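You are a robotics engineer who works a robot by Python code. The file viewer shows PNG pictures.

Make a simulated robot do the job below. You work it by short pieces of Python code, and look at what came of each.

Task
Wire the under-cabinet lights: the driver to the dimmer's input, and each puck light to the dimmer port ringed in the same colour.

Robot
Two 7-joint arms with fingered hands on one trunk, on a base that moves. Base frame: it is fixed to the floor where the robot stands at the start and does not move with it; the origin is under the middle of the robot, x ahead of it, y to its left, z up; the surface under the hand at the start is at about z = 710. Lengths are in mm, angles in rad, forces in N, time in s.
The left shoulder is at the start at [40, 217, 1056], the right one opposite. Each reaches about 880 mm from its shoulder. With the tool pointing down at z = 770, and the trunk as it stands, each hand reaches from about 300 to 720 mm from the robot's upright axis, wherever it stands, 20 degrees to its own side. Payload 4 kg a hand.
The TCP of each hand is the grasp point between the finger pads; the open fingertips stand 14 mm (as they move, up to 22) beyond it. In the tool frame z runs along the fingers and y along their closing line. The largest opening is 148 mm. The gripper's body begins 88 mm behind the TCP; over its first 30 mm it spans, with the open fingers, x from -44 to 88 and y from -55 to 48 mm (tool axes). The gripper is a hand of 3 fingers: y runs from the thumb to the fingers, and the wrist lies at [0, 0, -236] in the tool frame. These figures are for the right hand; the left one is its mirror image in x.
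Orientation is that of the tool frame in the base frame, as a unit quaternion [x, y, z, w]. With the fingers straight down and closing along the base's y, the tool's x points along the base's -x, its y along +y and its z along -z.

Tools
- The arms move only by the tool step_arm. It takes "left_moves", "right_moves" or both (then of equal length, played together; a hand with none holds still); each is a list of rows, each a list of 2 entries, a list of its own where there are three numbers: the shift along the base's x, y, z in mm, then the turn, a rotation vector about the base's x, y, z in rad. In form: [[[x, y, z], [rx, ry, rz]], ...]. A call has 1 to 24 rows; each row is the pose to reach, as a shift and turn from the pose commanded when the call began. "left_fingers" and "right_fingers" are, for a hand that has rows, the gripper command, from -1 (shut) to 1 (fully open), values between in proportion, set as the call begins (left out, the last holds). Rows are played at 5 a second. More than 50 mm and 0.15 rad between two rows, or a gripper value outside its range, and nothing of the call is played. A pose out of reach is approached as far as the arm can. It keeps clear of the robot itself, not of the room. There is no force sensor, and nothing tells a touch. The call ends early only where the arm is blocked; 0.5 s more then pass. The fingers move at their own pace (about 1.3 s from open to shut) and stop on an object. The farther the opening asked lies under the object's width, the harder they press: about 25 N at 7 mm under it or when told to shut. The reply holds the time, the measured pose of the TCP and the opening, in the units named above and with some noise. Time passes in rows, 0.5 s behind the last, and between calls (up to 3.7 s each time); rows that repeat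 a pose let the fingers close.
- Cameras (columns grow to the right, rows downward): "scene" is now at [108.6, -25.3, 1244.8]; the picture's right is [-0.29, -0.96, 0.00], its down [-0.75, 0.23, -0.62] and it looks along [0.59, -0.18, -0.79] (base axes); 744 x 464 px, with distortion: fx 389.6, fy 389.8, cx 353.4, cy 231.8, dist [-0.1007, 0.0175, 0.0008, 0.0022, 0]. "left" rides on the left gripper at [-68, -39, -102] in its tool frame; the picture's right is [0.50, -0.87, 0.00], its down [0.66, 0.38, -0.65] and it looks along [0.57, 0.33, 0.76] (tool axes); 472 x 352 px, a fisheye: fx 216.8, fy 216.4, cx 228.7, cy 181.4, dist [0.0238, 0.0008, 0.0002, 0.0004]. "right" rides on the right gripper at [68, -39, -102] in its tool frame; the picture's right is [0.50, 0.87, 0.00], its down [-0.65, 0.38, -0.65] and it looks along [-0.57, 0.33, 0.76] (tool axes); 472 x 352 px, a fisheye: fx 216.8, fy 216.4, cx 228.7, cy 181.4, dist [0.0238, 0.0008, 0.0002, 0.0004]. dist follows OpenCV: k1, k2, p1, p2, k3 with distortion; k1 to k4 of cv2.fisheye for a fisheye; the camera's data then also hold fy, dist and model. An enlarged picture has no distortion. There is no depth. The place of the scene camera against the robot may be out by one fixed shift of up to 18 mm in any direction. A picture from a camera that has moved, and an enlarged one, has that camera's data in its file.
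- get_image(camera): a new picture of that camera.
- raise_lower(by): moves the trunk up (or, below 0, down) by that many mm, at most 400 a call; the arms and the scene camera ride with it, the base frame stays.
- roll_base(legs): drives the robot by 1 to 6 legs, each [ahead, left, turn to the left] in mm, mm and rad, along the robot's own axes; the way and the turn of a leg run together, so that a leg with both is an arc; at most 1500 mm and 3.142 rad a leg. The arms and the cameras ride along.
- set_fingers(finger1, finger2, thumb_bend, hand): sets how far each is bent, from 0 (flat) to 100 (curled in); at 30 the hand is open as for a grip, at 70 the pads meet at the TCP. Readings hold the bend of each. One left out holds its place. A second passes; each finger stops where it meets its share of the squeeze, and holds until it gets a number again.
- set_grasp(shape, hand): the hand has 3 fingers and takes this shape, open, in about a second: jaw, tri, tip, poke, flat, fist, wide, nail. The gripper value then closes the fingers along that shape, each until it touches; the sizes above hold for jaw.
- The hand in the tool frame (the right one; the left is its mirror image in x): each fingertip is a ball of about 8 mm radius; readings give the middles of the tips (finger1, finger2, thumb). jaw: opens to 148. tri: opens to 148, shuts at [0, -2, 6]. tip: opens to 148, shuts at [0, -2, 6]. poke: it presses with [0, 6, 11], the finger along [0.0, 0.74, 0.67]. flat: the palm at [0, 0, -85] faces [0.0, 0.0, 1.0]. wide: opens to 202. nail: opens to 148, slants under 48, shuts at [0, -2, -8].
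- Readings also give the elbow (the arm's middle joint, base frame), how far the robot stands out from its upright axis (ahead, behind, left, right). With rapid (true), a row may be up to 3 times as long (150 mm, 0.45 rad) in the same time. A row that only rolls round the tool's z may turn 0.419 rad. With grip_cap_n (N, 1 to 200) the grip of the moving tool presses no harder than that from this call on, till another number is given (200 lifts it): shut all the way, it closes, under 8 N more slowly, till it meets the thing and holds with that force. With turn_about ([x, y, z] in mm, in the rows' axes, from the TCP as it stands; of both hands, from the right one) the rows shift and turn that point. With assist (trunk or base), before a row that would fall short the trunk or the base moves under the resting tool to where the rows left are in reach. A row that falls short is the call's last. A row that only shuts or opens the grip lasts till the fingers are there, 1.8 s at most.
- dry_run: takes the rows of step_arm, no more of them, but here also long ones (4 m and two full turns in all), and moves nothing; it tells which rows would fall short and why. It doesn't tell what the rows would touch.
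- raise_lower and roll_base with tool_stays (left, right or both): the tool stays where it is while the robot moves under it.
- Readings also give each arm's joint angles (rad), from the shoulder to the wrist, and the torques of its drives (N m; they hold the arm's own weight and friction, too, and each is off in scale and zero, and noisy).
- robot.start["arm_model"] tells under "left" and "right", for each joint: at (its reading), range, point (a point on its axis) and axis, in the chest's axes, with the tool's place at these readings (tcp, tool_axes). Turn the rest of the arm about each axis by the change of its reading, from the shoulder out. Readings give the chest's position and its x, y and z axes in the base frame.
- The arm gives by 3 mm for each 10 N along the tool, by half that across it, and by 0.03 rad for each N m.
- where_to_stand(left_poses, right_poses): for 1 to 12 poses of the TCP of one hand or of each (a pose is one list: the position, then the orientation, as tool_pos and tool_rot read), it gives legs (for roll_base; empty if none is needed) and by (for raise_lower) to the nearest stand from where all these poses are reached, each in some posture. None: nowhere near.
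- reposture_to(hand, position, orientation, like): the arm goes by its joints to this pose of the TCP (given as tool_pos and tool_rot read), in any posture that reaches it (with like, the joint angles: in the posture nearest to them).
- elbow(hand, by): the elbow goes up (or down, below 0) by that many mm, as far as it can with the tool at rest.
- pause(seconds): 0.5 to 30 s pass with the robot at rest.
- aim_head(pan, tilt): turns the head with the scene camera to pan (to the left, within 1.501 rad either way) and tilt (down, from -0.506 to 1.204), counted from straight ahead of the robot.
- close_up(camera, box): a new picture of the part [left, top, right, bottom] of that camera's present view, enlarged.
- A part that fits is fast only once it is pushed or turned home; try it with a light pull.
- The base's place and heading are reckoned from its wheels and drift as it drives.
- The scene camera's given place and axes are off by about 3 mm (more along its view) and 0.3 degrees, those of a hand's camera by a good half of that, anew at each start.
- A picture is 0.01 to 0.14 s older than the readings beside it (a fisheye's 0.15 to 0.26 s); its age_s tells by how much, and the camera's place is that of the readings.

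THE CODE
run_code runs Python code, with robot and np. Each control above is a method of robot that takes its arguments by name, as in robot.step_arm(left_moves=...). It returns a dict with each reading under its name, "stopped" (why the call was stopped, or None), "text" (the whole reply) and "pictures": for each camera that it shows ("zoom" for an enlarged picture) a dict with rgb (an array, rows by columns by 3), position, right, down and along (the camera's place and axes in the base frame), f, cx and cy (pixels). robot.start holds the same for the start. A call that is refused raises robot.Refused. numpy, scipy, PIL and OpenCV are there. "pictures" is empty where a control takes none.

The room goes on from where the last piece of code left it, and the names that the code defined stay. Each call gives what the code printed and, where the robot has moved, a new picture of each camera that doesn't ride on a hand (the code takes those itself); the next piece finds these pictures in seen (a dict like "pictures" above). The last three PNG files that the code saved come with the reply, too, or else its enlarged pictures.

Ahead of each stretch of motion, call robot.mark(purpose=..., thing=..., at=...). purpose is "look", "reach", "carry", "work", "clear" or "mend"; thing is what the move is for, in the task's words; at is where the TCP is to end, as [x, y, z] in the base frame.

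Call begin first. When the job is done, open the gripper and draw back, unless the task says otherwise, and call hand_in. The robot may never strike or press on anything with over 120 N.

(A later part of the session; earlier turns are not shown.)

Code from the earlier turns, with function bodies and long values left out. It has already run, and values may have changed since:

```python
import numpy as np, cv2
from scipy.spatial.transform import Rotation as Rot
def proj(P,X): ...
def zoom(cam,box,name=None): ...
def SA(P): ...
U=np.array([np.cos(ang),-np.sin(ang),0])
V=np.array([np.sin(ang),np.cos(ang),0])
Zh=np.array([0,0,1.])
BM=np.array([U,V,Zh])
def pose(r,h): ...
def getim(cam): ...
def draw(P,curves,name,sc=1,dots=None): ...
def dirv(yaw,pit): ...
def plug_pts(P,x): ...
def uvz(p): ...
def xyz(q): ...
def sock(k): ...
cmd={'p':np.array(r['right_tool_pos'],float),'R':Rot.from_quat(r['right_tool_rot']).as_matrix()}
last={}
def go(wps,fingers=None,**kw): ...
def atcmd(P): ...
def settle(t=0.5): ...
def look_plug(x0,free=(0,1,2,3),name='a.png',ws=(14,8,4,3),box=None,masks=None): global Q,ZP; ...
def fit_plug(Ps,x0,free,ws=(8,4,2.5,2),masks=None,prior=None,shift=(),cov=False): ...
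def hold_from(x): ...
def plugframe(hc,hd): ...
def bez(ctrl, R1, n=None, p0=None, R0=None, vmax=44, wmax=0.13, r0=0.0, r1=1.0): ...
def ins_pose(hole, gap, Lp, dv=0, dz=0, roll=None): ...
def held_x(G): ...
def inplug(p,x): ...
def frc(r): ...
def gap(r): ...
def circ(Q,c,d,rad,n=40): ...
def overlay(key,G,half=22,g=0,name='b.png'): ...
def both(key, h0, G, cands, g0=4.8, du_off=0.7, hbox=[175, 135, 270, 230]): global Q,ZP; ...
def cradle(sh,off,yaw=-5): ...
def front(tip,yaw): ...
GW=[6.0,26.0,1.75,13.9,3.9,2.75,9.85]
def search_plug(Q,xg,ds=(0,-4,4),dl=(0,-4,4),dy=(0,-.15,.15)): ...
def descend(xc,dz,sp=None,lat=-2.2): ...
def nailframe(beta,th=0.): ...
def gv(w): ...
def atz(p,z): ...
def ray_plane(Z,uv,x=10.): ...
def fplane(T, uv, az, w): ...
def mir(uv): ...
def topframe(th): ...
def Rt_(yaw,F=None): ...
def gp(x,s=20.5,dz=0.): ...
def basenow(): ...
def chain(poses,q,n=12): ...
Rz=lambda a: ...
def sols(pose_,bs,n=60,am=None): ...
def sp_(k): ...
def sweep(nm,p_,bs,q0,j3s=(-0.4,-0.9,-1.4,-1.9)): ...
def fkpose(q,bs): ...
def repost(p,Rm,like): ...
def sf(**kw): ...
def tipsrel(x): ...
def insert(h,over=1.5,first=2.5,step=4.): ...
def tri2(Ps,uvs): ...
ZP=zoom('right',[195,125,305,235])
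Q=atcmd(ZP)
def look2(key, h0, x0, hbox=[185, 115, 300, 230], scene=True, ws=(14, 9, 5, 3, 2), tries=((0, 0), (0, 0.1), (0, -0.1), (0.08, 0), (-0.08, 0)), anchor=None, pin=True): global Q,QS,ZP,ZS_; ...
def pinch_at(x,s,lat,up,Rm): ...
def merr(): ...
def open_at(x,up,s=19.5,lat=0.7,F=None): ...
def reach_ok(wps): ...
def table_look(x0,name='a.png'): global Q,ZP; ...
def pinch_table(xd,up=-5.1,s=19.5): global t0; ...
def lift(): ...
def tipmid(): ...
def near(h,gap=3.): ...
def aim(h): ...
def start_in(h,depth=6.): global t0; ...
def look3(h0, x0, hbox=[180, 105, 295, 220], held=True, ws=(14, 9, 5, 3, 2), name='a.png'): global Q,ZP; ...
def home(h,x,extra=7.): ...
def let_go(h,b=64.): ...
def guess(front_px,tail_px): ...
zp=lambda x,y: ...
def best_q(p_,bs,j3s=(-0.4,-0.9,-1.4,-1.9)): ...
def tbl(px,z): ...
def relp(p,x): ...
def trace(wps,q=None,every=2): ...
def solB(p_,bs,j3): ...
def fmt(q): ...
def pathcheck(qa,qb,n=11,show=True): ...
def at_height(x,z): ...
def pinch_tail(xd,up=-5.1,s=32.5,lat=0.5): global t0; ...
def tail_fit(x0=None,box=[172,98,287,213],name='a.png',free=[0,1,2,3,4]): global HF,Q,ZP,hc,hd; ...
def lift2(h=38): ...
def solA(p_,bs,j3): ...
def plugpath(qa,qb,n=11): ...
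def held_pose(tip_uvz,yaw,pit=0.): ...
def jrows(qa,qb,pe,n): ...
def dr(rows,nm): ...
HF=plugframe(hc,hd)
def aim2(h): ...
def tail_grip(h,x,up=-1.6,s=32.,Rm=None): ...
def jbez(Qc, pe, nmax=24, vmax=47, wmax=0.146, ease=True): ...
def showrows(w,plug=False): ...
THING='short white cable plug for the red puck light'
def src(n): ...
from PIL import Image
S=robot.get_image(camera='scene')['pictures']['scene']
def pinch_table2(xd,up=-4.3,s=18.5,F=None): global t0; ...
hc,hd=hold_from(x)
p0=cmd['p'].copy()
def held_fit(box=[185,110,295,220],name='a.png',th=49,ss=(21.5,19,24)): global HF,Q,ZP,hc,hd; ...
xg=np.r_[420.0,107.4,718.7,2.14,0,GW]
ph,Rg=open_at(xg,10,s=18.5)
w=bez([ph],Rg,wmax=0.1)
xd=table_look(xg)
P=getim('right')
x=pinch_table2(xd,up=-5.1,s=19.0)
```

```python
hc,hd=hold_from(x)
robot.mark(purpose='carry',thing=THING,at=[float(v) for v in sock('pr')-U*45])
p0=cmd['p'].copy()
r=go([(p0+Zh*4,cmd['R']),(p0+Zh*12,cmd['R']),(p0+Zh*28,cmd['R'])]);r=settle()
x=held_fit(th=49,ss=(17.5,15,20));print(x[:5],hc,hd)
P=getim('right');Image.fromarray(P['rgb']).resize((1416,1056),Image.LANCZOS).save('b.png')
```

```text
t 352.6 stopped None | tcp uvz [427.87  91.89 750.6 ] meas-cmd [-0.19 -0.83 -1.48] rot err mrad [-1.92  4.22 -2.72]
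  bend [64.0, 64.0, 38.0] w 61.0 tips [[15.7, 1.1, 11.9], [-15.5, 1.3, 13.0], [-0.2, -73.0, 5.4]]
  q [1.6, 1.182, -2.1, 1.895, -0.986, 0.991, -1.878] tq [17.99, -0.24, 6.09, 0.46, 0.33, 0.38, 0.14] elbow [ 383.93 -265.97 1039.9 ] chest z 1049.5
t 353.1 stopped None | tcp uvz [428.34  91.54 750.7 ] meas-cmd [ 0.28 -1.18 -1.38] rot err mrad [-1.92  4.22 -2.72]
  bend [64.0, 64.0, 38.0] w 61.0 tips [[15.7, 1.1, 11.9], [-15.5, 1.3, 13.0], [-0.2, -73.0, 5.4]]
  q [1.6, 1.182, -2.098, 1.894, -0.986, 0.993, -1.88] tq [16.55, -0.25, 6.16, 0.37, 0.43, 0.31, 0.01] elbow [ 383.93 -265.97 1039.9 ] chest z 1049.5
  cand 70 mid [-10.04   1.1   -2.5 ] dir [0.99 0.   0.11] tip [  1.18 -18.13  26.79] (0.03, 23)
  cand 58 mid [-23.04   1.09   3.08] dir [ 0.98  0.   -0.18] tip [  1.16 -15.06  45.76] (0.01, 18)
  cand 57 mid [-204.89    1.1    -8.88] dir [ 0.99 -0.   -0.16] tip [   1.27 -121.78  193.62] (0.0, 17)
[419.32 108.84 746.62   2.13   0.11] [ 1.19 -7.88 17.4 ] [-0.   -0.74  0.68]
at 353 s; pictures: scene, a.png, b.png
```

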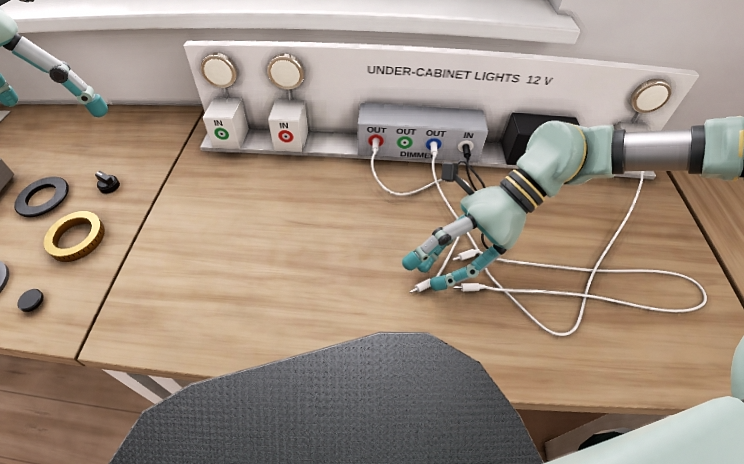

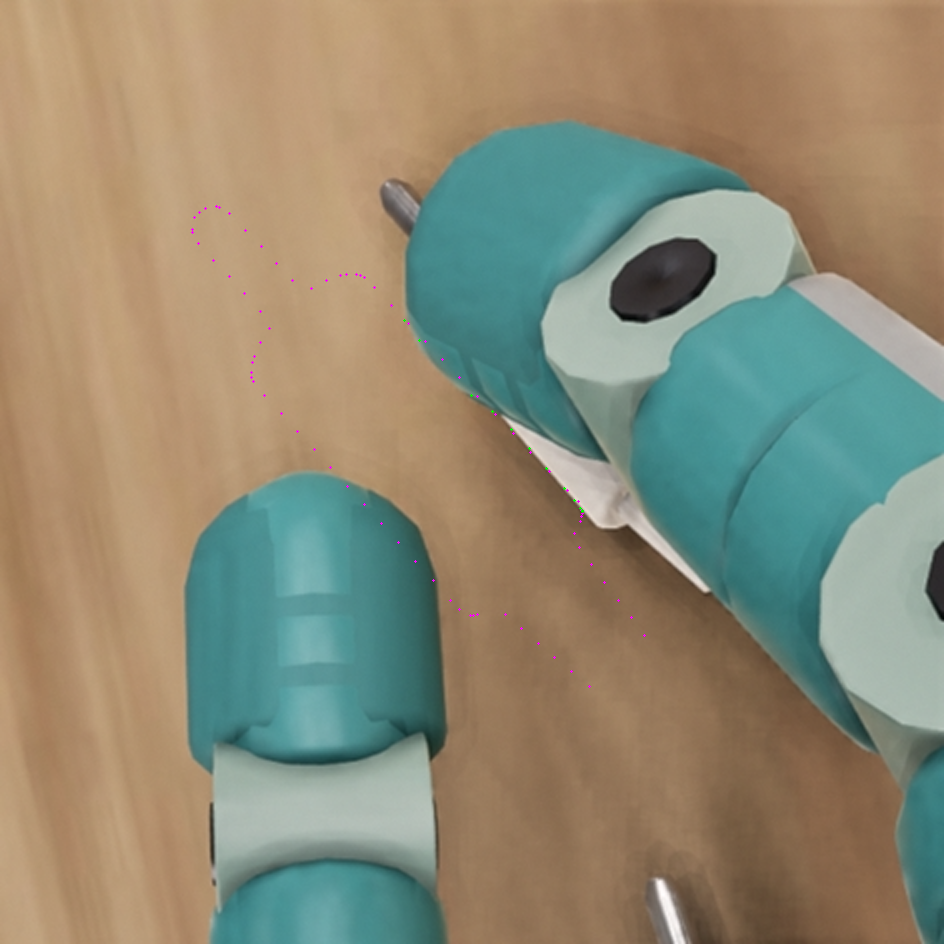

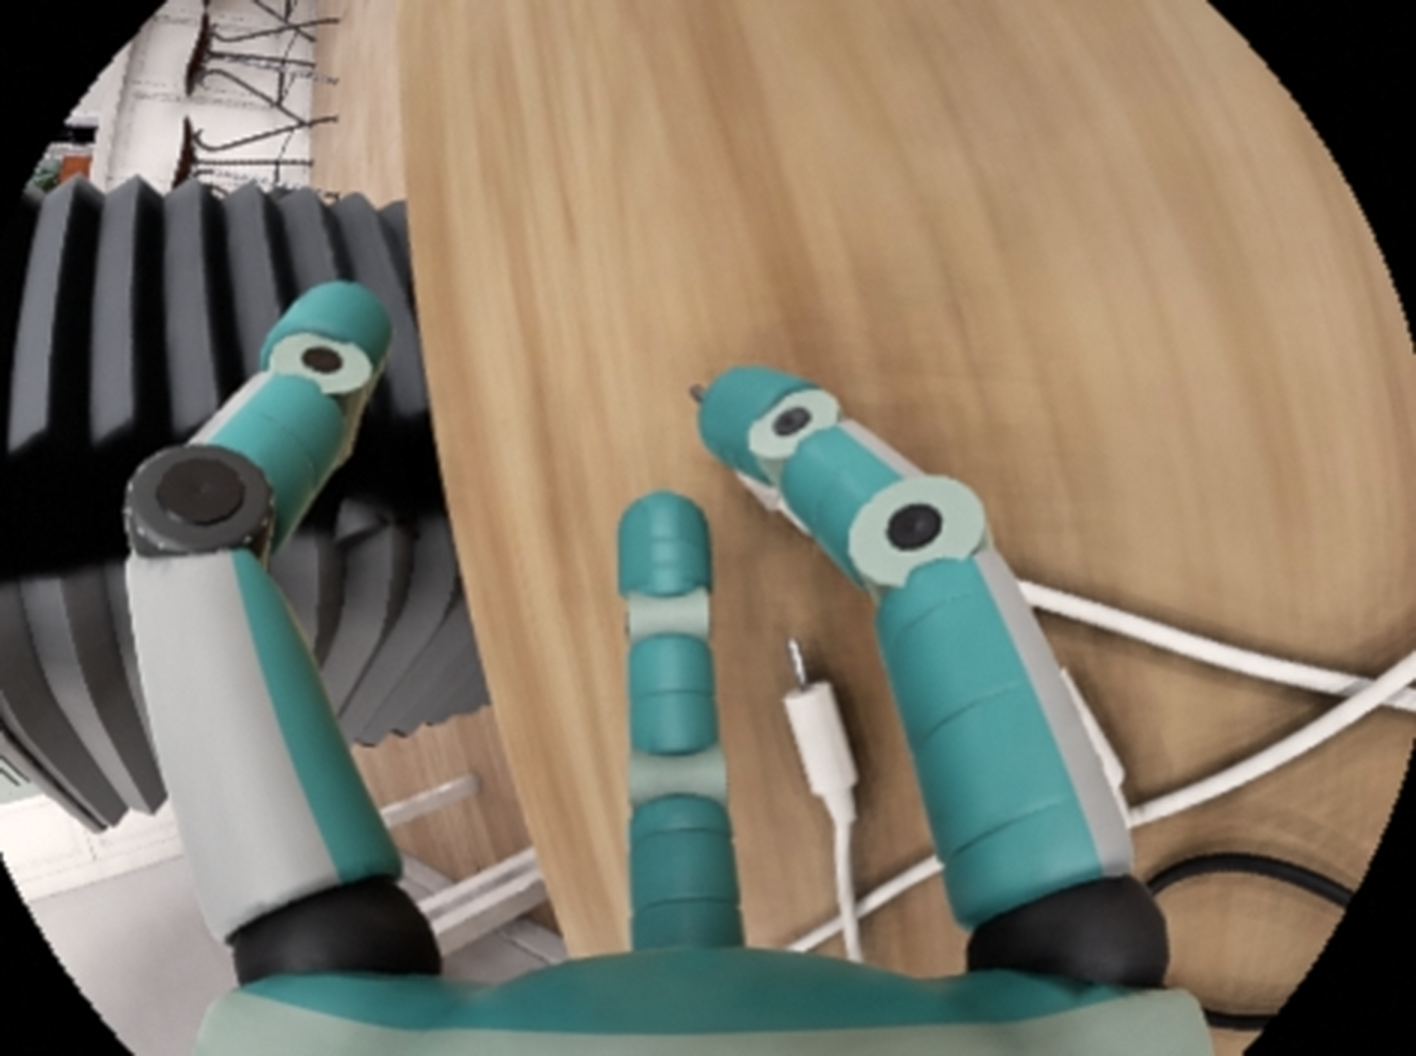

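```python
xg=np.r_[418.2,113.0,718.2,2.14,0,GW]
robot.mark(purpose='mend',thing=THING,at=[float(v) for v in open_at(xg,0,s=19.5)[0]])
r=sf(finger1=65.3,finger2=65.3)
PIN65=np.array([0,8.8,5.8])
def open65(x,up,s=19.5,lat=0.9,F=None):
    Rm=Rt_(x[3],F);d=dirv(x[3],0);l=np.cross(Zh,d)
    return xyz(x[:3])-d*s+l*lat+Zh*up-Rm@PIN65,Rm
ph,Rg=open65(xg,8.5)
r=go([(ph,Rg,9)]);r=settle()
xd=table_look(xg)
def tipz(): 
    p,Rm=pose(last,'right');return [round(float((p+Rm@np.array(t))[2]),1) for t in last['right_fingertips'][:2]]
print(tipz())
```

```text
t 354.2 stopped None | tcp uvz [428.24  91.5  750.6 ] meas-cmd [ 0.18 -1.22 -1.48] rot err mrad [-1.92  4.22 -2.72]
  bend [65.0, 65.0, 38.0] w 67.9 tips [[14.8, 9.5, 5.8], [-14.8, 9.1, 7.2], [-0.2, -73.0, 5.4]]
  q [1.6, 1.182, -2.098, 1.894, -0.986, 0.993, -1.88] tq [17.53, -0.49, 5.72, 1.08, 0.46, 0.3, 0.15] elbow [ 383.93 -265.97 1039.9 ] chest z 1049.5
t 355.1 stopped None | tcp uvz [426.92  97.22 736.4 ] meas-cmd [-0.28 -0.04 -0.75] rot err mrad [-1.7   3.76  0.56]
  bend [65.0, 65.0, 38.0] w 67.8 tips [[14.8, 9.5, 5.8], [-15.1, 8.4, 6.3], [-0.2, -73.0, 5.4]]
  q [1.557, 1.155, -2.093, 1.874, -0.974, 0.967, -1.901] tq [17.51, 0.38, 6.21, 0.81, 0.41, 0.19, 0.19] elbow [ 394.91 -260.29 1031.2 ] chest z 1049.5
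t 355.6 stopped None | tcp uvz [427.07  97.39 736.6 ] meas-cmd [-0.13  0.13 -0.55] rot err mrad [-0.08  4.59  0.48]
  bend [65.0, 65.0, 38.0] w 67.8 tips [[14.8, 9.5, 5.8], [-15.1, 8.4, 6.3], [-0.2, -73.0, 5.4]]
  q [1.557, 1.155, -2.093, 1.874, -0.974, 0.967, -1.899] tq [19.25, -0.1, 5.77, 0.81, 0.38, 0.3, 0.2] elbow [ 394.91 -260.29 1031.2 ] chest z 1049.5
plug [417.44 112.97 719.52   2.14] change [-0.76 -0.03  1.32 -0.  ] 0.33 71
  f1 [-20.33 -14.57   6.66]
  f2 [-19.25  15.33   7.16]
  th [33.48  0.47 69.18]
[725.6, 726.2]
at 356 s; pictures: scene, a.png
```

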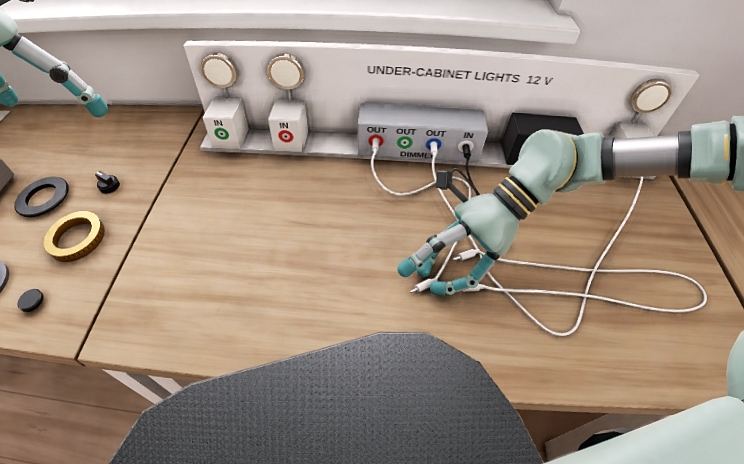

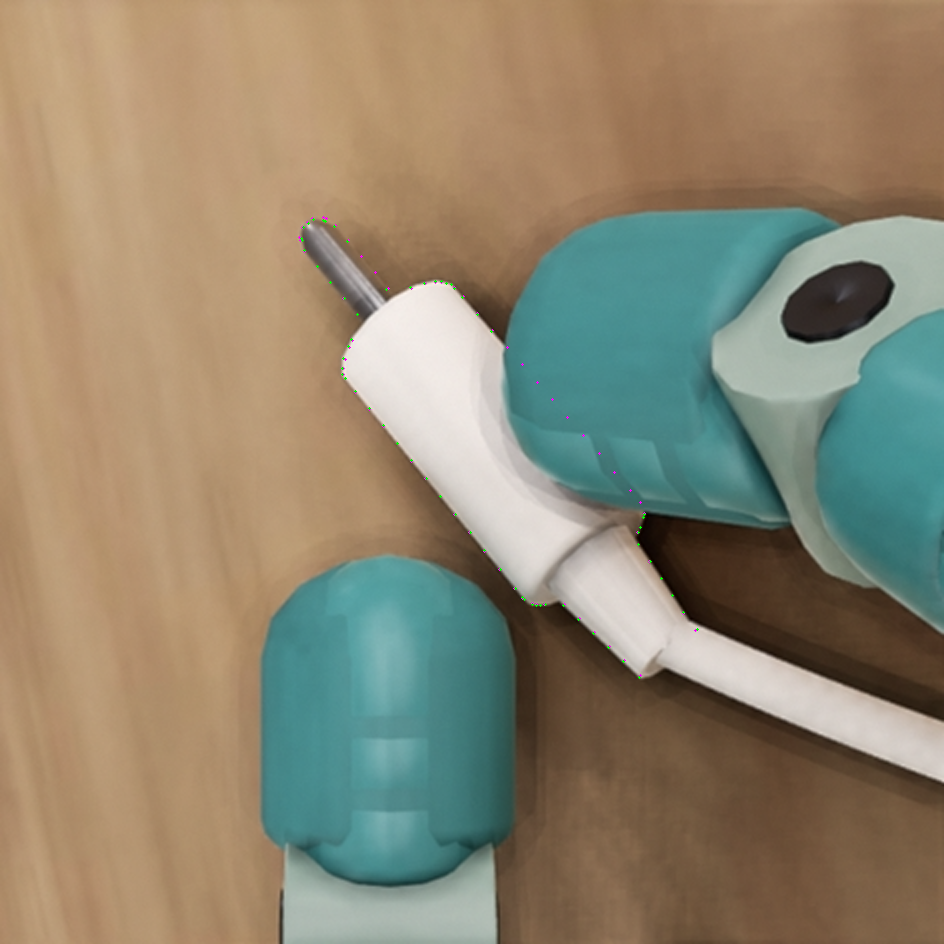

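```python
t0=np.array(last['right_joint torques'])
d=dirv(xd[3],0);l=np.cross(Zh,d)
p2=cmd['p']-Zh*8.6+l*0.6
r=go([(p2,cmd['R'],4.5)]);print('F',frc(r),tipz())
x=xd.copy();x[:3]=uvz(xyz(xd[:3])+np.array([-0.13,0.13,-0.55])@BM-merr())
x=look_plug(x,ws=(14,8,4,2));tipsrel(x)
```

```text
t 356.4 stopped None | tcp uvz [427.54  96.5  728.6 ] meas-cmd [ 0.84 -0.44  0.05] rot err mrad [-2.08  4.49 -1.25]
  bend [65.0, 65.0, 38.0] w 67.5 tips [[15.0, 8.1, 6.7], [-15.1, 8.4, 6.3], [-0.2, -73.0, 5.4]]
  q [1.534, 1.147, -2.087, 1.862, -0.969, 0.956, -1.913] tq [16.48, 0.04, 5.58, 0.86, 0.3, 0.09, 0.11] elbow [ 394.09 -258.78 1033.2 ] chest z 1049.5
F [-0.32  1.83 -2.5 ] [718.0, 718.2]
plug [416.45 112.2  715.04   2.14   0.  ] [0.31, 78] rel [20.57 -0.39  4.42]
  f1 [-18.65 -15.39   3.  ]
  f2 [-19.11  14.71   3.04]
  th [33.59 -0.25 65.06]
at 356 s; pictures: scene, a.png
```

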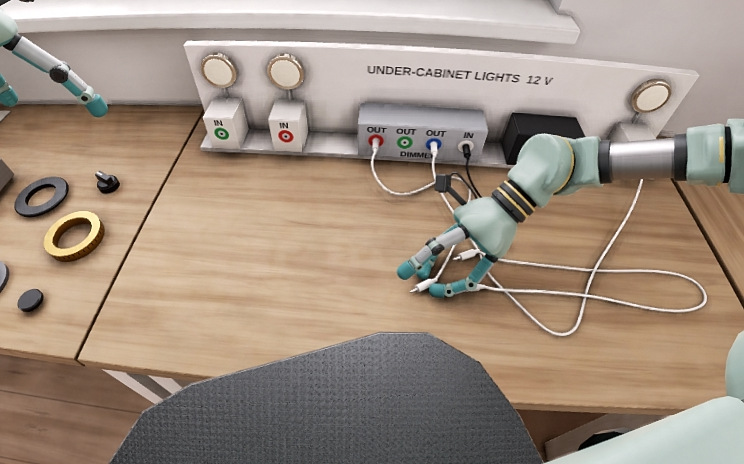

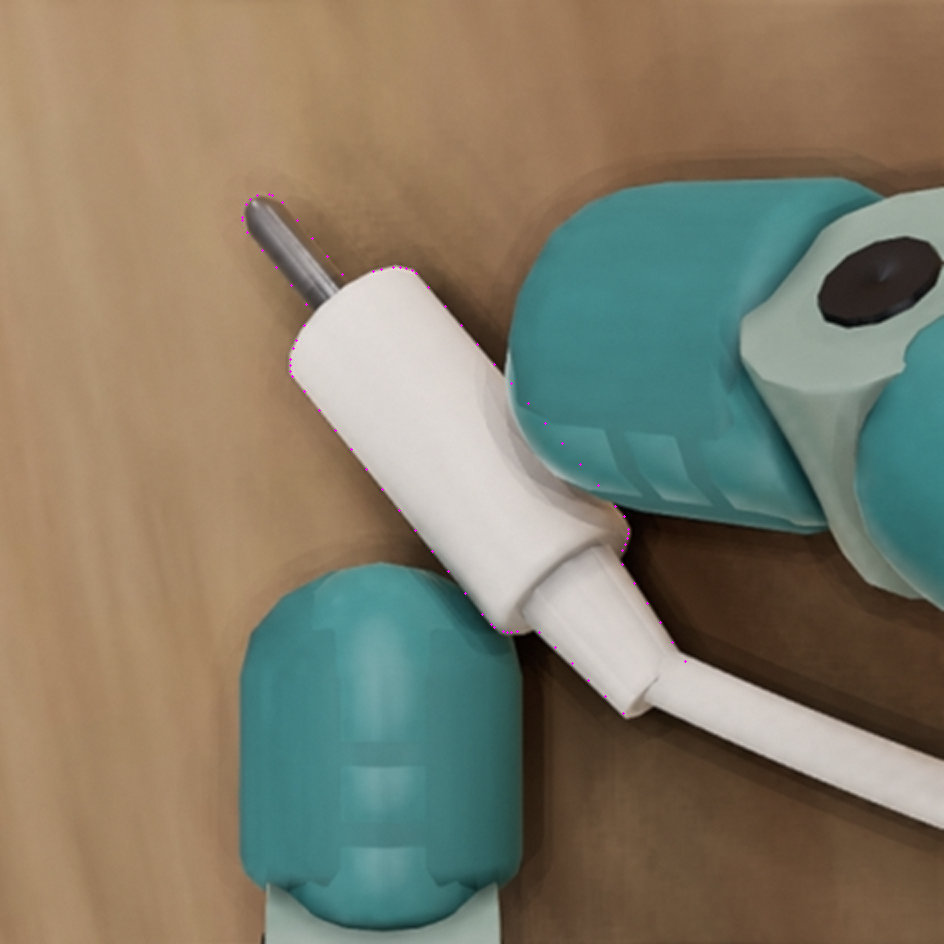

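```python
r=sf(finger1=70,finger2=70);print('F',frc(r),tipz())
x=xd.copy();x[:3]=uvz(xyz(xd[:3])+np.array([-0.13,0.13,-0.55])@BM-merr()+d*2)
x=look_plug(x,ws=(20,14,8,4,2));tipsrel(x)
```

```text
t 357.4 stopped None | tcp uvz [426.63  97.97 727.4 ] meas-cmd [-0.07  1.02 -1.15] rot err mrad [-2.49  1.31 -0.19]
  bend [65.0, 69.0, 38.0] w 64.3 tips [[15.4, 5.5, 7.5], [-6.8, 3.5, 7.1], [-0.2, -73.0, 5.4]]
  q [1.532, 1.147, -2.089, 1.862, -0.969, 0.955, -1.913] tq [17.6, 0.34, 5.64, 0.98, 0.33, 0.23, 0.17] elbow [ 395.98 -257.59 1025.3 ] chest z 1049.5
F [-0.26  0.58 -1.13] [718.3, 720.1]
plug [425.19 111.08 726.93   2.06   0.  ] [0.28, 16] rel [15.38  5.12 -7.47]
  f1 [-9.89 -9.88 -7.46]
  f2 [-10.7   12.32  -5.68]
  th [38.59  9.74 53.17]
at 357 s; pictures: scene, a.png
```

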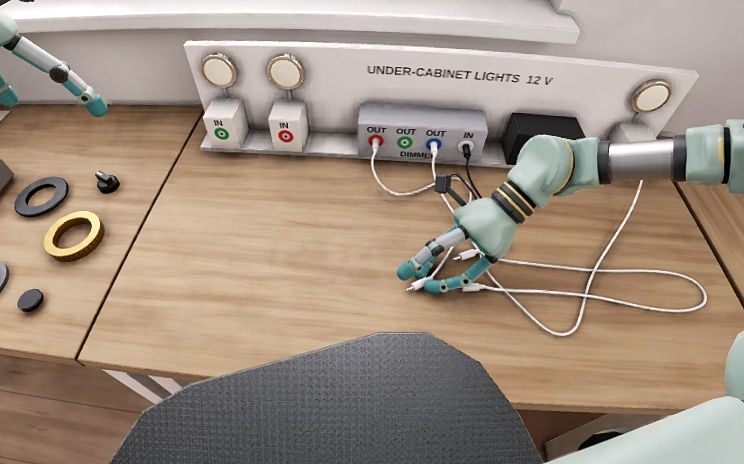

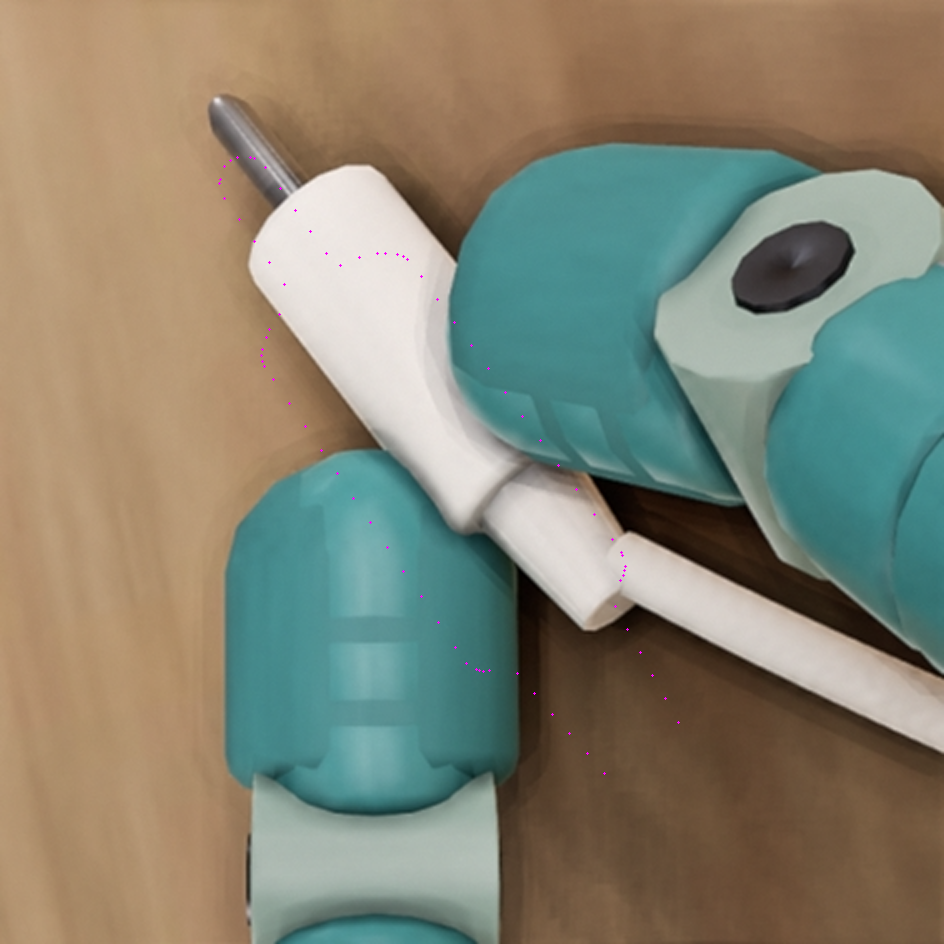

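```python
r=settle();print('F',frc(r),tipz())
x=held_fit(th=49,ss=(21.5,19,24));print(x[:5]);tipsrel(x)
P=getim('right');Image.fromarray(P['rgb']).resize((1416,1056),Image.LANCZOS).save('b.png')
```

```text
t 357.9 stopped None | tcp uvz [426.57  97.84 727.5 ] meas-cmd [-0.12  0.89 -1.05] rot err mrad [-1.7   3.76  0.56]
  bend [65.0, 69.0, 38.0] w 64.3 tips [[15.4, 5.5, 7.5], [-7.9, 4.8, 7.3], [-0.2, -73.0, 5.4]]
  q [1.532, 1.147, -2.087, 1.862, -0.969, 0.955, -1.915] tq [16.81, 0.89, 5.86, 0.5, 0.29, 0.2, 0.19] elbow [ 395.96 -258.89 1032.  ] chest z 1049.5
F [ 0.38 -0.35 -0.61] [718.4, 719.1]
  cand 103 mid [-19.56   1.67  -0.02] dir [ 0.99  0.13 -0.04] tip [  1.04 -15.74  33.45] (0.28, 60)
  cand 103 mid [-19.58   1.66  -0.  ] dir [ 0.99  0.13 -0.04] tip [  1.03 -15.73  33.48] (0.28, 60)
  cand 103 mid [-19.58   1.66  -0.01] dir [ 0.99  0.13 -0.04] tip [  1.03 -15.74  33.47] (0.28, 60)
[417.35 116.84 719.04   2.27  -0.04]
  f1 [-21.22  -9.86  -0.42]
  f2 [-17.9   13.2    0.37]
  th [27.83 -0.91 62.23]
at 358 s; pictures: scene, a.png, b.png
```

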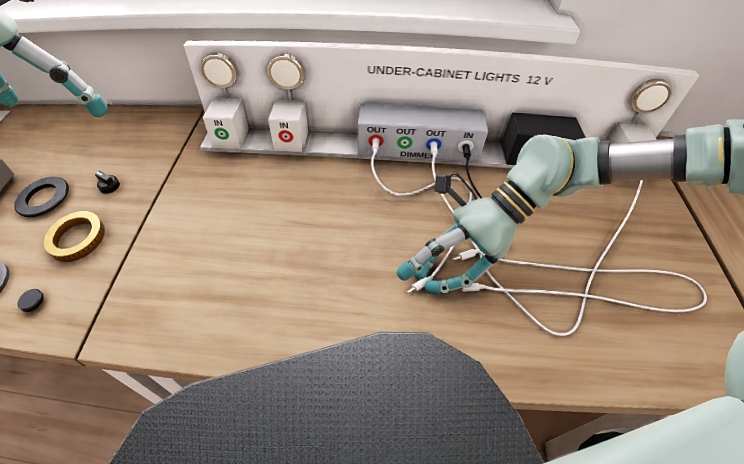

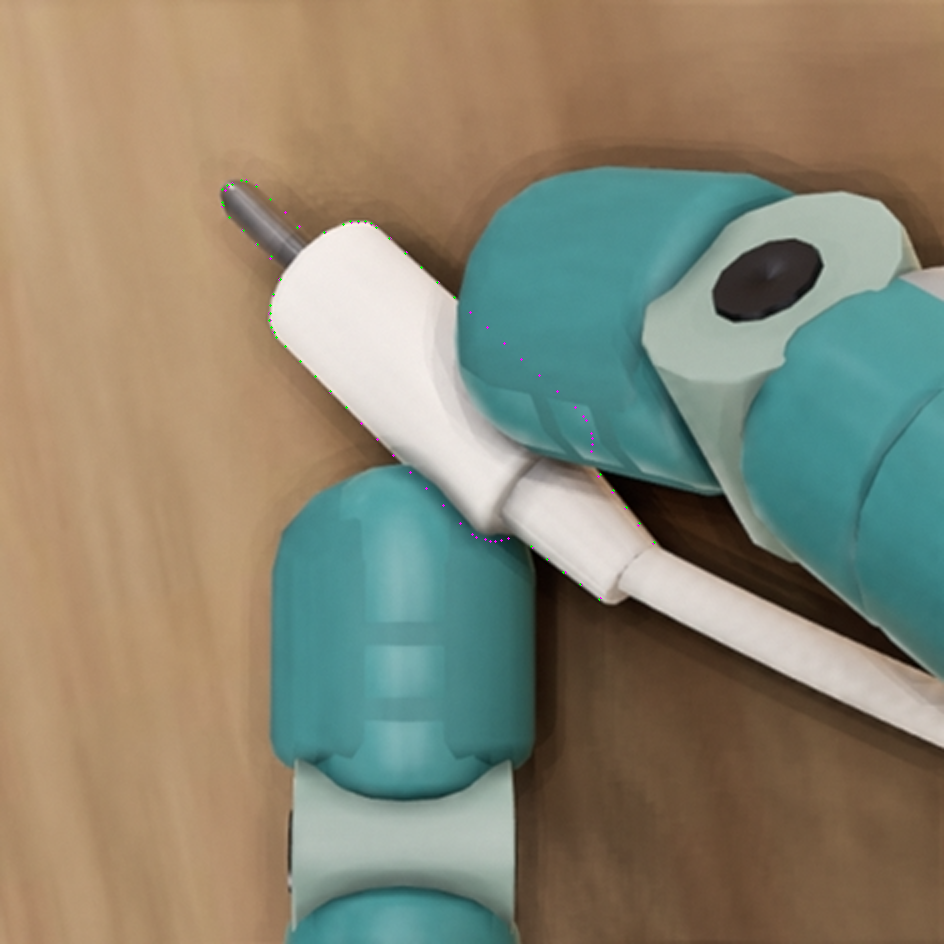

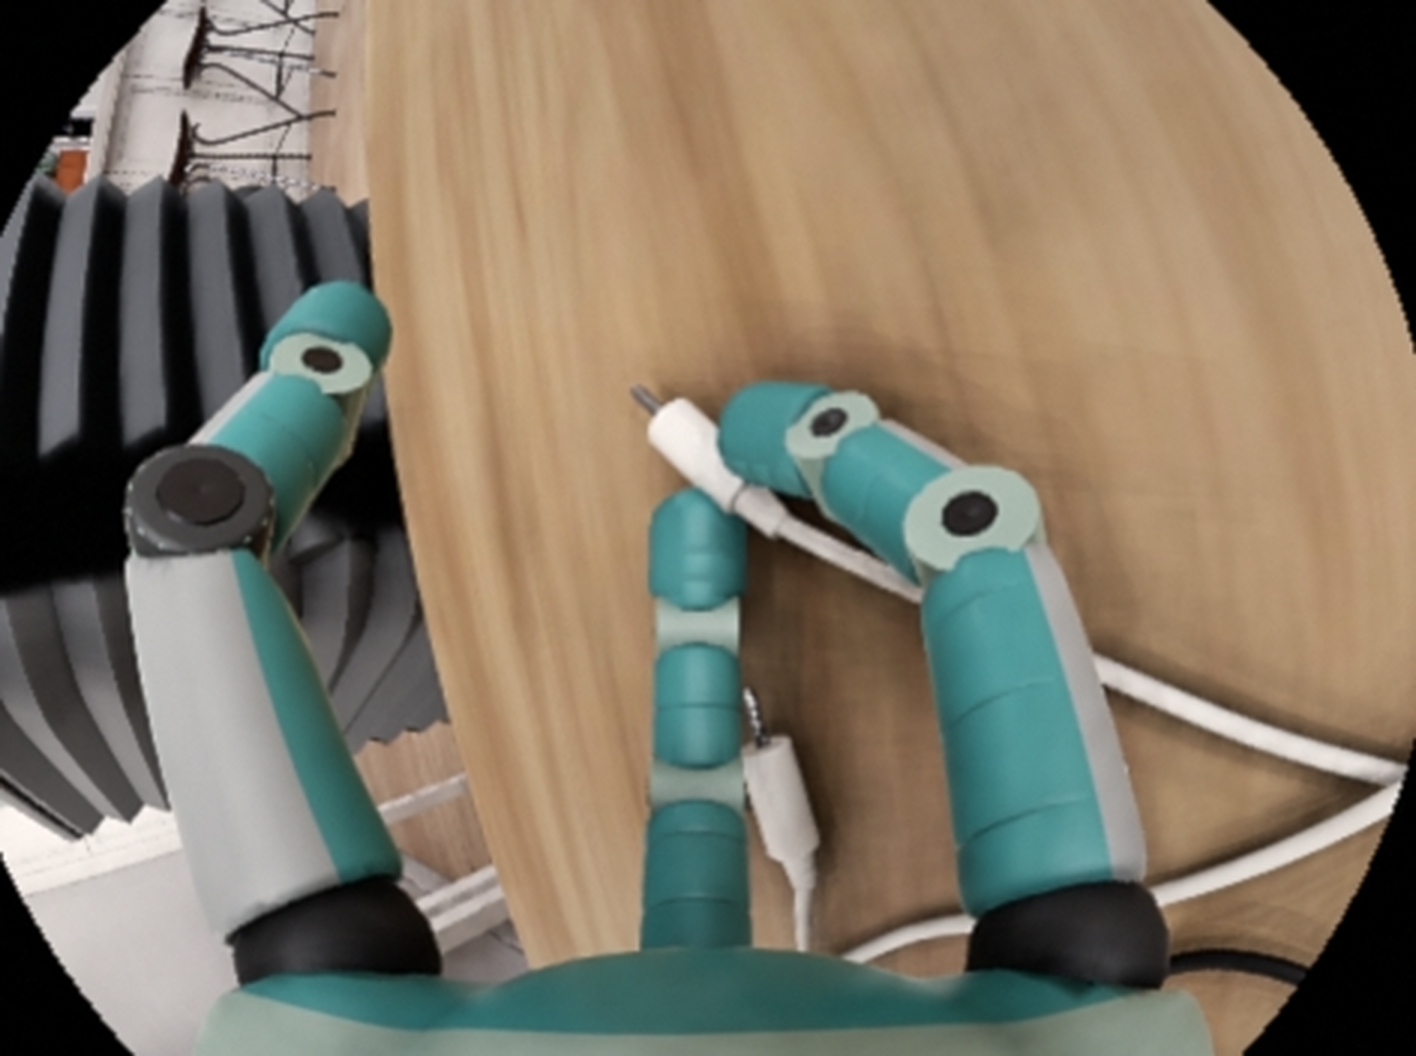

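```python
robot.mark(purpose='carry',thing=THING,at=[float(v) for v in sock('pr')-U*45])
p0=cmd['p'].copy()
r=go([(p0+Zh*3,cmd['R']),(p0+Zh*10,cmd['R']),(p0+Zh*22,cmd['R'])]);r=settle()
x=held_fit(th=49,ss=(20,18,23));print(x[:5],hc,hd);tipsrel(x)
```

```text
t 359.0 stopped None | tcp uvz [426.83  95.57 749.8 ] meas-cmd [ 0.14 -1.37 -0.75] rot err mrad [-2.08  4.49 -1.25]
  bend [65.0, 69.0, 38.0] w 64.4 tips [[15.4, 5.5, 7.5], [-6.7, 5.5, 7.9], [-0.2, -73.0, 5.4]]
  q [1.585, 1.171, -2.08, 1.894, -0.993, 0.993, -1.871] tq [18.35, 0.15, 6.05, 0.99, 0.34, 0.35, 0.17] elbow [ 388.39 -269.04 1037.3 ] chest z 1049.5
t 359.5 stopped None | tcp uvz [426.83  95.57 750.1 ] meas-cmd [ 0.14 -1.37 -0.45] rot err mrad [-2.08  4.49 -1.25]
  bend [65.0, 69.0, 38.0] w 64.4 tips [[15.4, 5.5, 7.5], [-6.7, 5.5, 7.9], [-0.2, -73.0, 5.4]]
  q [1.585, 1.171, -2.08, 1.894, -0.993, 0.993, -1.873] tq [17.69, 0.26, 5.51, 0.99, 0.41, 0.24, 0.11] elbow [ 388.39 -269.04 1037.3 ] chest z 1049.5
  cand 113 mid [-18.9    1.31  -0.24] dir [ 0.98  0.19 -0.06] tip [ -0.55 -14.55  33.23] (0.22, 59)
  cand 105 mid [-18.83   1.29  -0.21] dir [ 0.98  0.18 -0.05] tip [ -0.42 -14.72  33.03] (0.27, 60)
  cand 105 mid [-18.84   1.28  -0.2 ] dir [ 0.98  0.18 -0.05] tip [ -0.42 -14.72  33.04] (0.27, 60)
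[417.12 115.74 740.51   2.33  -0.06] [ 2.07 -6.2  22.43] [-0.19 -0.6   0.78]
  f1 [-21.14  -9.51  -0.24]
  f2 [-16.66  12.13  -0.25]
  th [27.3  -3.63 63.24]
at 360 s; pictures: scene, a.png
```

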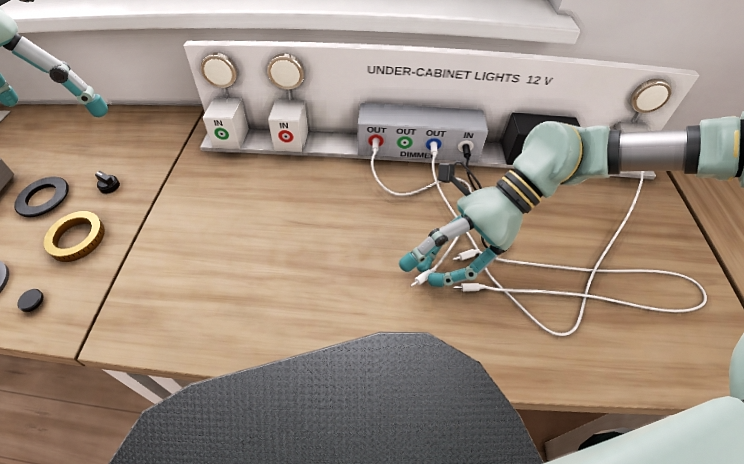

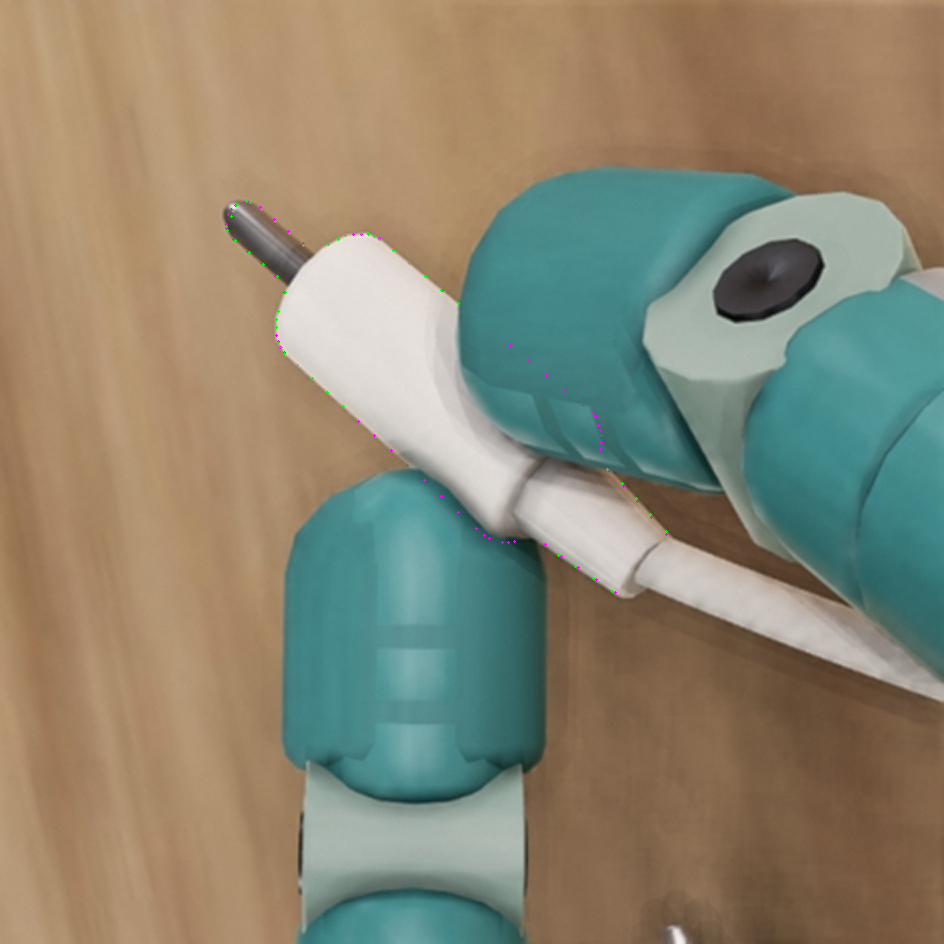

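```python
x=held_fit(th=49,ss=(19,17,22));print(x[:5],hc,hd)
Z=robot.close_up(camera='scene',box=[365,135,505,275])['pictures']['zoom']
Image.fromarray(Z['rgb']).save('b.png')
Image.fromarray(S['rgb'][140:280,370:510]).resize((980,980),Image.LANCZOS).save('c.png')
```

```text
cand 102 mid [-18.88   1.23  -0.07] dir [ 0.98  0.18 -0.04] tip [ -0.42 -14.78  33.04] (0.29, 60)
  cand 102 mid [-18.83   1.25  -0.11] dir [ 0.98  0.18 -0.04] tip [ -0.36 -14.83  32.94] (0.29, 60)
  cand 102 mid [-18.8    1.3   -0.21] dir [ 0.98  0.18 -0.05] tip [ -0.39 -14.75  32.97] (0.29, 60)
[417.17 115.75 740.61   2.32  -0.04] [ 2.12 -6.26 22.35] [-0.18 -0.61  0.77]
at 360 s; pictures: a.png, b.png, c.png
```

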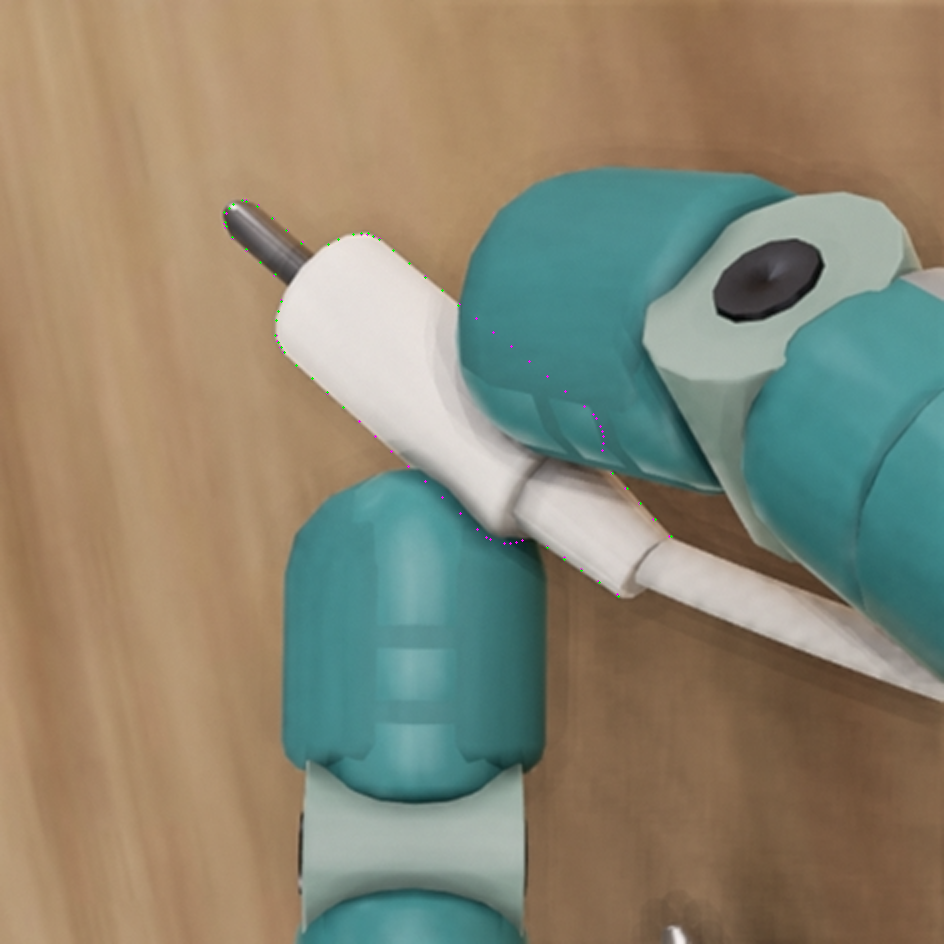

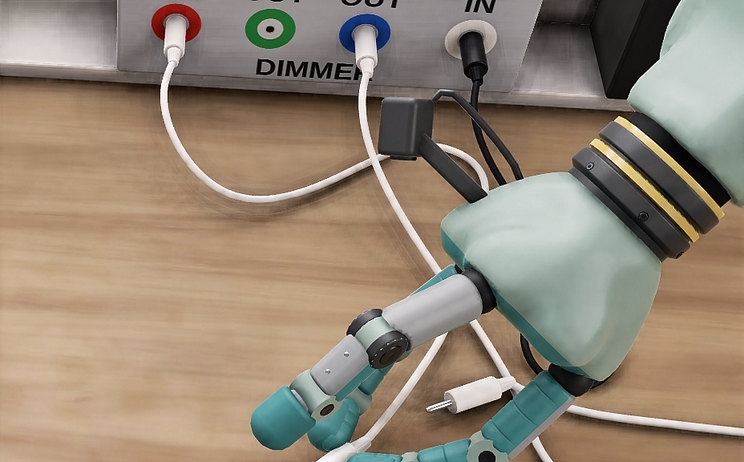

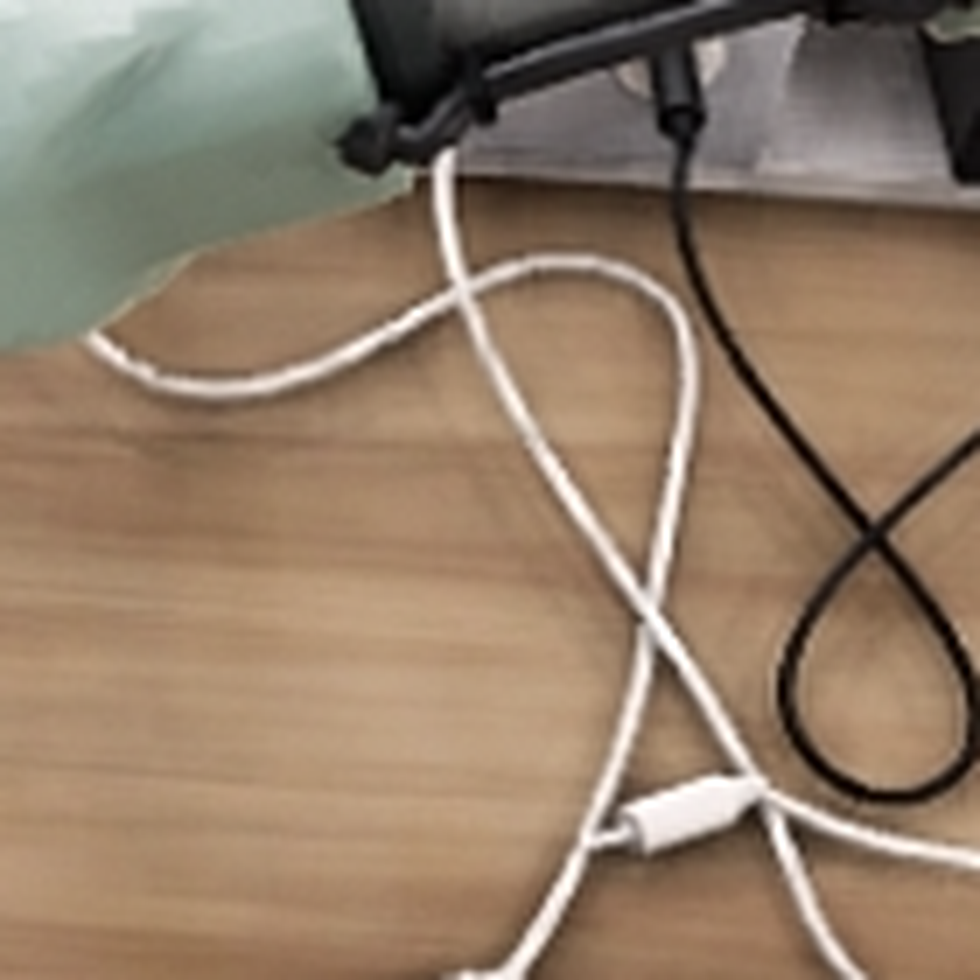

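```python
hole=sock('pr')+np.array([-2.5,-1.6,-1.8])@BM
pi_=ins_pose(hole,18,GW[3]);bs=basenow();q0=np.array(last['right_joint angles'])
for j3 in (-1.3,-1.5,-1.7,-1.9,-2.1):
    print(j3,'A',solA(pi_,bs,j3),'B',solB(pi_,bs,j3))
print(q0)
print(robot.start['arm_model']['right'])
```

```text
-1.3 A [ 1.16 -0.01 -1.3   1.17  0.9  -2.09 -0.86] B [ 1.16 -0.01 -1.3   1.17  2.62  2.09  0.86]
-1.5 A [ 1.26  0.01 -1.5   1.17  1.06 -2.03 -0.75] B [ 1.26  0.01 -1.5   1.17  2.84  2.03  1.03]
-1.7 A [ 1.37  0.01 -1.7   1.17  1.19 -1.94 -0.68] B [ 1.37  0.01 -1.7   1.17  3.08  1.94  1.21]
-1.9 A [ 1.48 -0.02 -1.9   1.17  1.31 -1.82 -0.62] B [ 1.48 -0.02 -1.9   1.17 -2.97  1.82  1.38]
-2.1 A [ 1.58 -0.07 -2.1   1.17  1.42 -1.67 -0.59] B [ 1.58 -0.07 -2.1   1.17 -2.74  1.67  1.54]
[ 1.58  1.17 -2.08  1.89 -0.99  0.99 -1.87]
{'at': [1.90328, 0.81455, -1.30708, 2.00783, -2.08933, 2.4665, 1.91271], 'range': [[-1.15192, 2.96706], [-0.40143, 2.56563], [-2.56563, 2.56563], [0.03491, 2.51327], [-2.86234, 2.86234], [-2.86234, 2.86234], [-3.00197, 3.00197]], 'point': [[35.2, -146.2, 1.0], [35.2, -216.4, 1.0], [106.2, -296.1, 25.9], [289.0, -462.2, 98.3], [336.1, -392.8, 140.5], [383.0, -221.3, 204.2], [383.4, -221.3, 149.2]], 'axis': [[0.0, -1.0, 0.0002], [0.3307, -0.0002, -0.9438], [0.6475, -0.7274, 0.227], [-0.4982, -0.1788, 0.8484], [0.2483, 0.9081, 0.3372], [-0.2867, 0.8157, -0.5024], [0.0078, 0.0, -1.0]], 'slides': [False, False, False, False, False, False, False], 'tcp': [384.8, -221.3, -31.4], 'tool_axes': [[-1.0, -0.0004, -0.0078], [-0.0004, 1.0, 0.0], [0.0078, 0.0, -1.0]]}
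at 360 s; pictures: none, as the robot has not moved
```

```python
from scipy.special import comb
from scipy.optimize import least_squares
RNG=np.array(robot.start['arm_model']['right']['range'])
def optcarry(q0,qb,pe,zmin=752,nc=3,N=25,extra=None):
    bs=basenow();t=np.linspace(0,1,N);m=nc+1;B=np.stack([comb(m,i)*t**i*(1-t)**(m-i) for i in range(m+1)],1)
    Q0=np.array([q0+(qb-q0)*k/(nc+1) for k in range(1,nc+1)]);tp=np.array(last['right_fingertips']);pt=hc+hd*13.9
    pa,Ra=fkpose(q0,bs);pb2,Rb2=fkpose(qb,bs);ea,eb=cmd['p']-pa,pe[0]-pb2
    def f(y):
        Qc=np.vstack([q0,Q0+y.reshape(nc,7),qb]);qs=B@Qc;PR=[fkpose(q,bs) for q in qs]
        PR=[(p+ea*(1-k)+eb*k,Rm) for (p,Rm),k in zip(PR,t)]
        P=np.array([uvz(p+Rm@pt) for p,Rm in PR]);out=[np.diff(P,axis=0).ravel()/30]
        out.append(np.concatenate([Rot.from_matrix(b[1]@a[1].T).as_rotvec() for a,b in zip(PR,PR[1:])])/0.12)
        out.append(np.diff(qs,axis=0).ravel()/0.35)
        zl=np.minimum(zmin,P[0,2]+t*150);out.append(np.maximum(zl-P[:,2],0)/3)
        out.append(np.maximum(P[:,0]-(P[-1,0]-np.minimum((1-t)*250,45)),0)/3)
        out.append(np.maximum(RNG[:,0]+.15-qs,0).ravel()*20);out.append(np.maximum(qs-RNG[:,1]+.15,0).ravel()*20)
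        for k in tp:
            T=np.array([uvz(p+Rm@k) for p,Rm in PR]);out.append(np.maximum(np.minimum(zmin-5,T[0,2]+t*150)-T[:,2],0)/3)
        out.append(y*0.15)
        if extra is not None: out.append(extra(t,qs,PR,P))
        return np.concatenate(out)
    so=least_squares(f,np.zeros(nc*7),max_nfev=25)
    return np.vstack([q0,Q0+so.x.reshape(nc,7),qb])
qb=solA(pi_,bs,-1.7)
Qc=optcarry(q0,qb,pi_);print(Qc)
w=jbez(Qc,pi_);print(len(w));showrows(w,True)
print([ (np.degrees(np.arctan2((Rm@hd)@V,(Rm@hd)@U)).round(),np.degrees(np.arcsin((Rm@hd)[2])).round()) for p,Rm,_ in w])
```

```text
[[ 1.58  1.17 -2.08  1.89 -0.99  0.99 -1.87]
 [ 1.69  1.11 -2.29  1.79 -0.25  0.52 -1.85]
 [ 1.78  0.84 -2.46  1.98 -0.05 -0.52 -1.37]
 [ 1.19  0.56 -1.76  2.47  0.74 -2.02 -0.55]
 [ 1.37  0.01 -1.7   1.17  1.19 -1.94 -0.68]]
19
   [[443, 112, 744], [424, 101, 744], [405, 146, 806]] [413. 132. 743.]
   [[458, 126, 749], [438, 117, 749], [425, 161, 813]] [430. 149. 750.]
   [[480, 144, 753], [459, 137, 753], [452, 181, 818]] [455. 170. 755.]
   [[503, 161, 754], [481, 158, 754], [480, 200, 820]] [481. 191. 756.]
   [[523, 177, 754], [501, 176, 753], [505, 218, 820]] [505. 209. 756.]
   [[544, 194, 753], [522, 196, 752], [531, 237, 819]] [530. 228. 755.]
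   [[561, 210, 751], [540, 215, 751], [555, 254, 818]] [553. 245. 754.]
   [[575, 224, 750], [554, 232, 750], [574, 268, 817]] [571. 260. 753.]
   [[586, 238, 749], [567, 249, 749], [592, 281, 816]] [587. 274. 752.]
   [[594, 251, 748], [576, 264, 748], [606, 292, 816]] [600. 287. 752.]
   [[599, 263, 748], [583, 279, 748], [617, 301, 816]] [610. 297. 752.]
   [[602, 275, 748], [589, 293, 749], [626, 310, 816]] [618. 308. 752.]
   [[605, 288, 749], [594, 308, 750], [633, 319, 817]] [625. 318. 753.]
   [[608, 303, 750], [600, 324, 750], [641, 330, 818]] [632. 330. 754.]
   [[613, 319, 750], [609, 340, 751], [650, 341, 818]] [641. 342. 754.]
   [[622, 334, 751], [620, 356, 752], [663, 352, 818]] [653. 353. 754.]
   [[633, 347, 755], [634, 369, 755], [678, 360, 819]] [666. 361. 756.]
   [[644, 355, 761], [648, 377, 761], [693, 364, 824]] [679. 366. 761.]
   [[648, 357, 764], [652, 379, 764], [697, 364, 827]] [683. 367. 764.]
[(np.float64(131.0), np.float64(-1.0)), (np.float64(126.0), np.float64(1.0)), (np.float64(118.0), np.float64(3.0)), (np.float64(111.0), np.float64(4.0)), (np.float64(104.0), np.float64(5.0)), (np.float64(96.0), np.float64(5.0)), (np.float64(88.0), np.float64(5.0)), (np.float64(81.0), np.float64(5.0)), (np.float64(73.0), np.float64(6.0)), (np.float64(65.0), np.float64(6.0)), (np.float64(57.0), np.float64(6.0)), (np.float64(48.0), np.float64(7.0)), (np.float64(40.0), np.float64(7.0)), (np.float64(32.0), np.float64(7.0)), (np.float64(24.0), np.float64(6.0)), (np.float64(16.0), np.float64(4.0)), (np.float64(9.0), np.float64(2.0)), (np.float64(2.0), np.float64(0.0)), (np.float64(0.0), np.float64(-0.0))]
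at 360 s; pictures: none, as the robot has not moved
```

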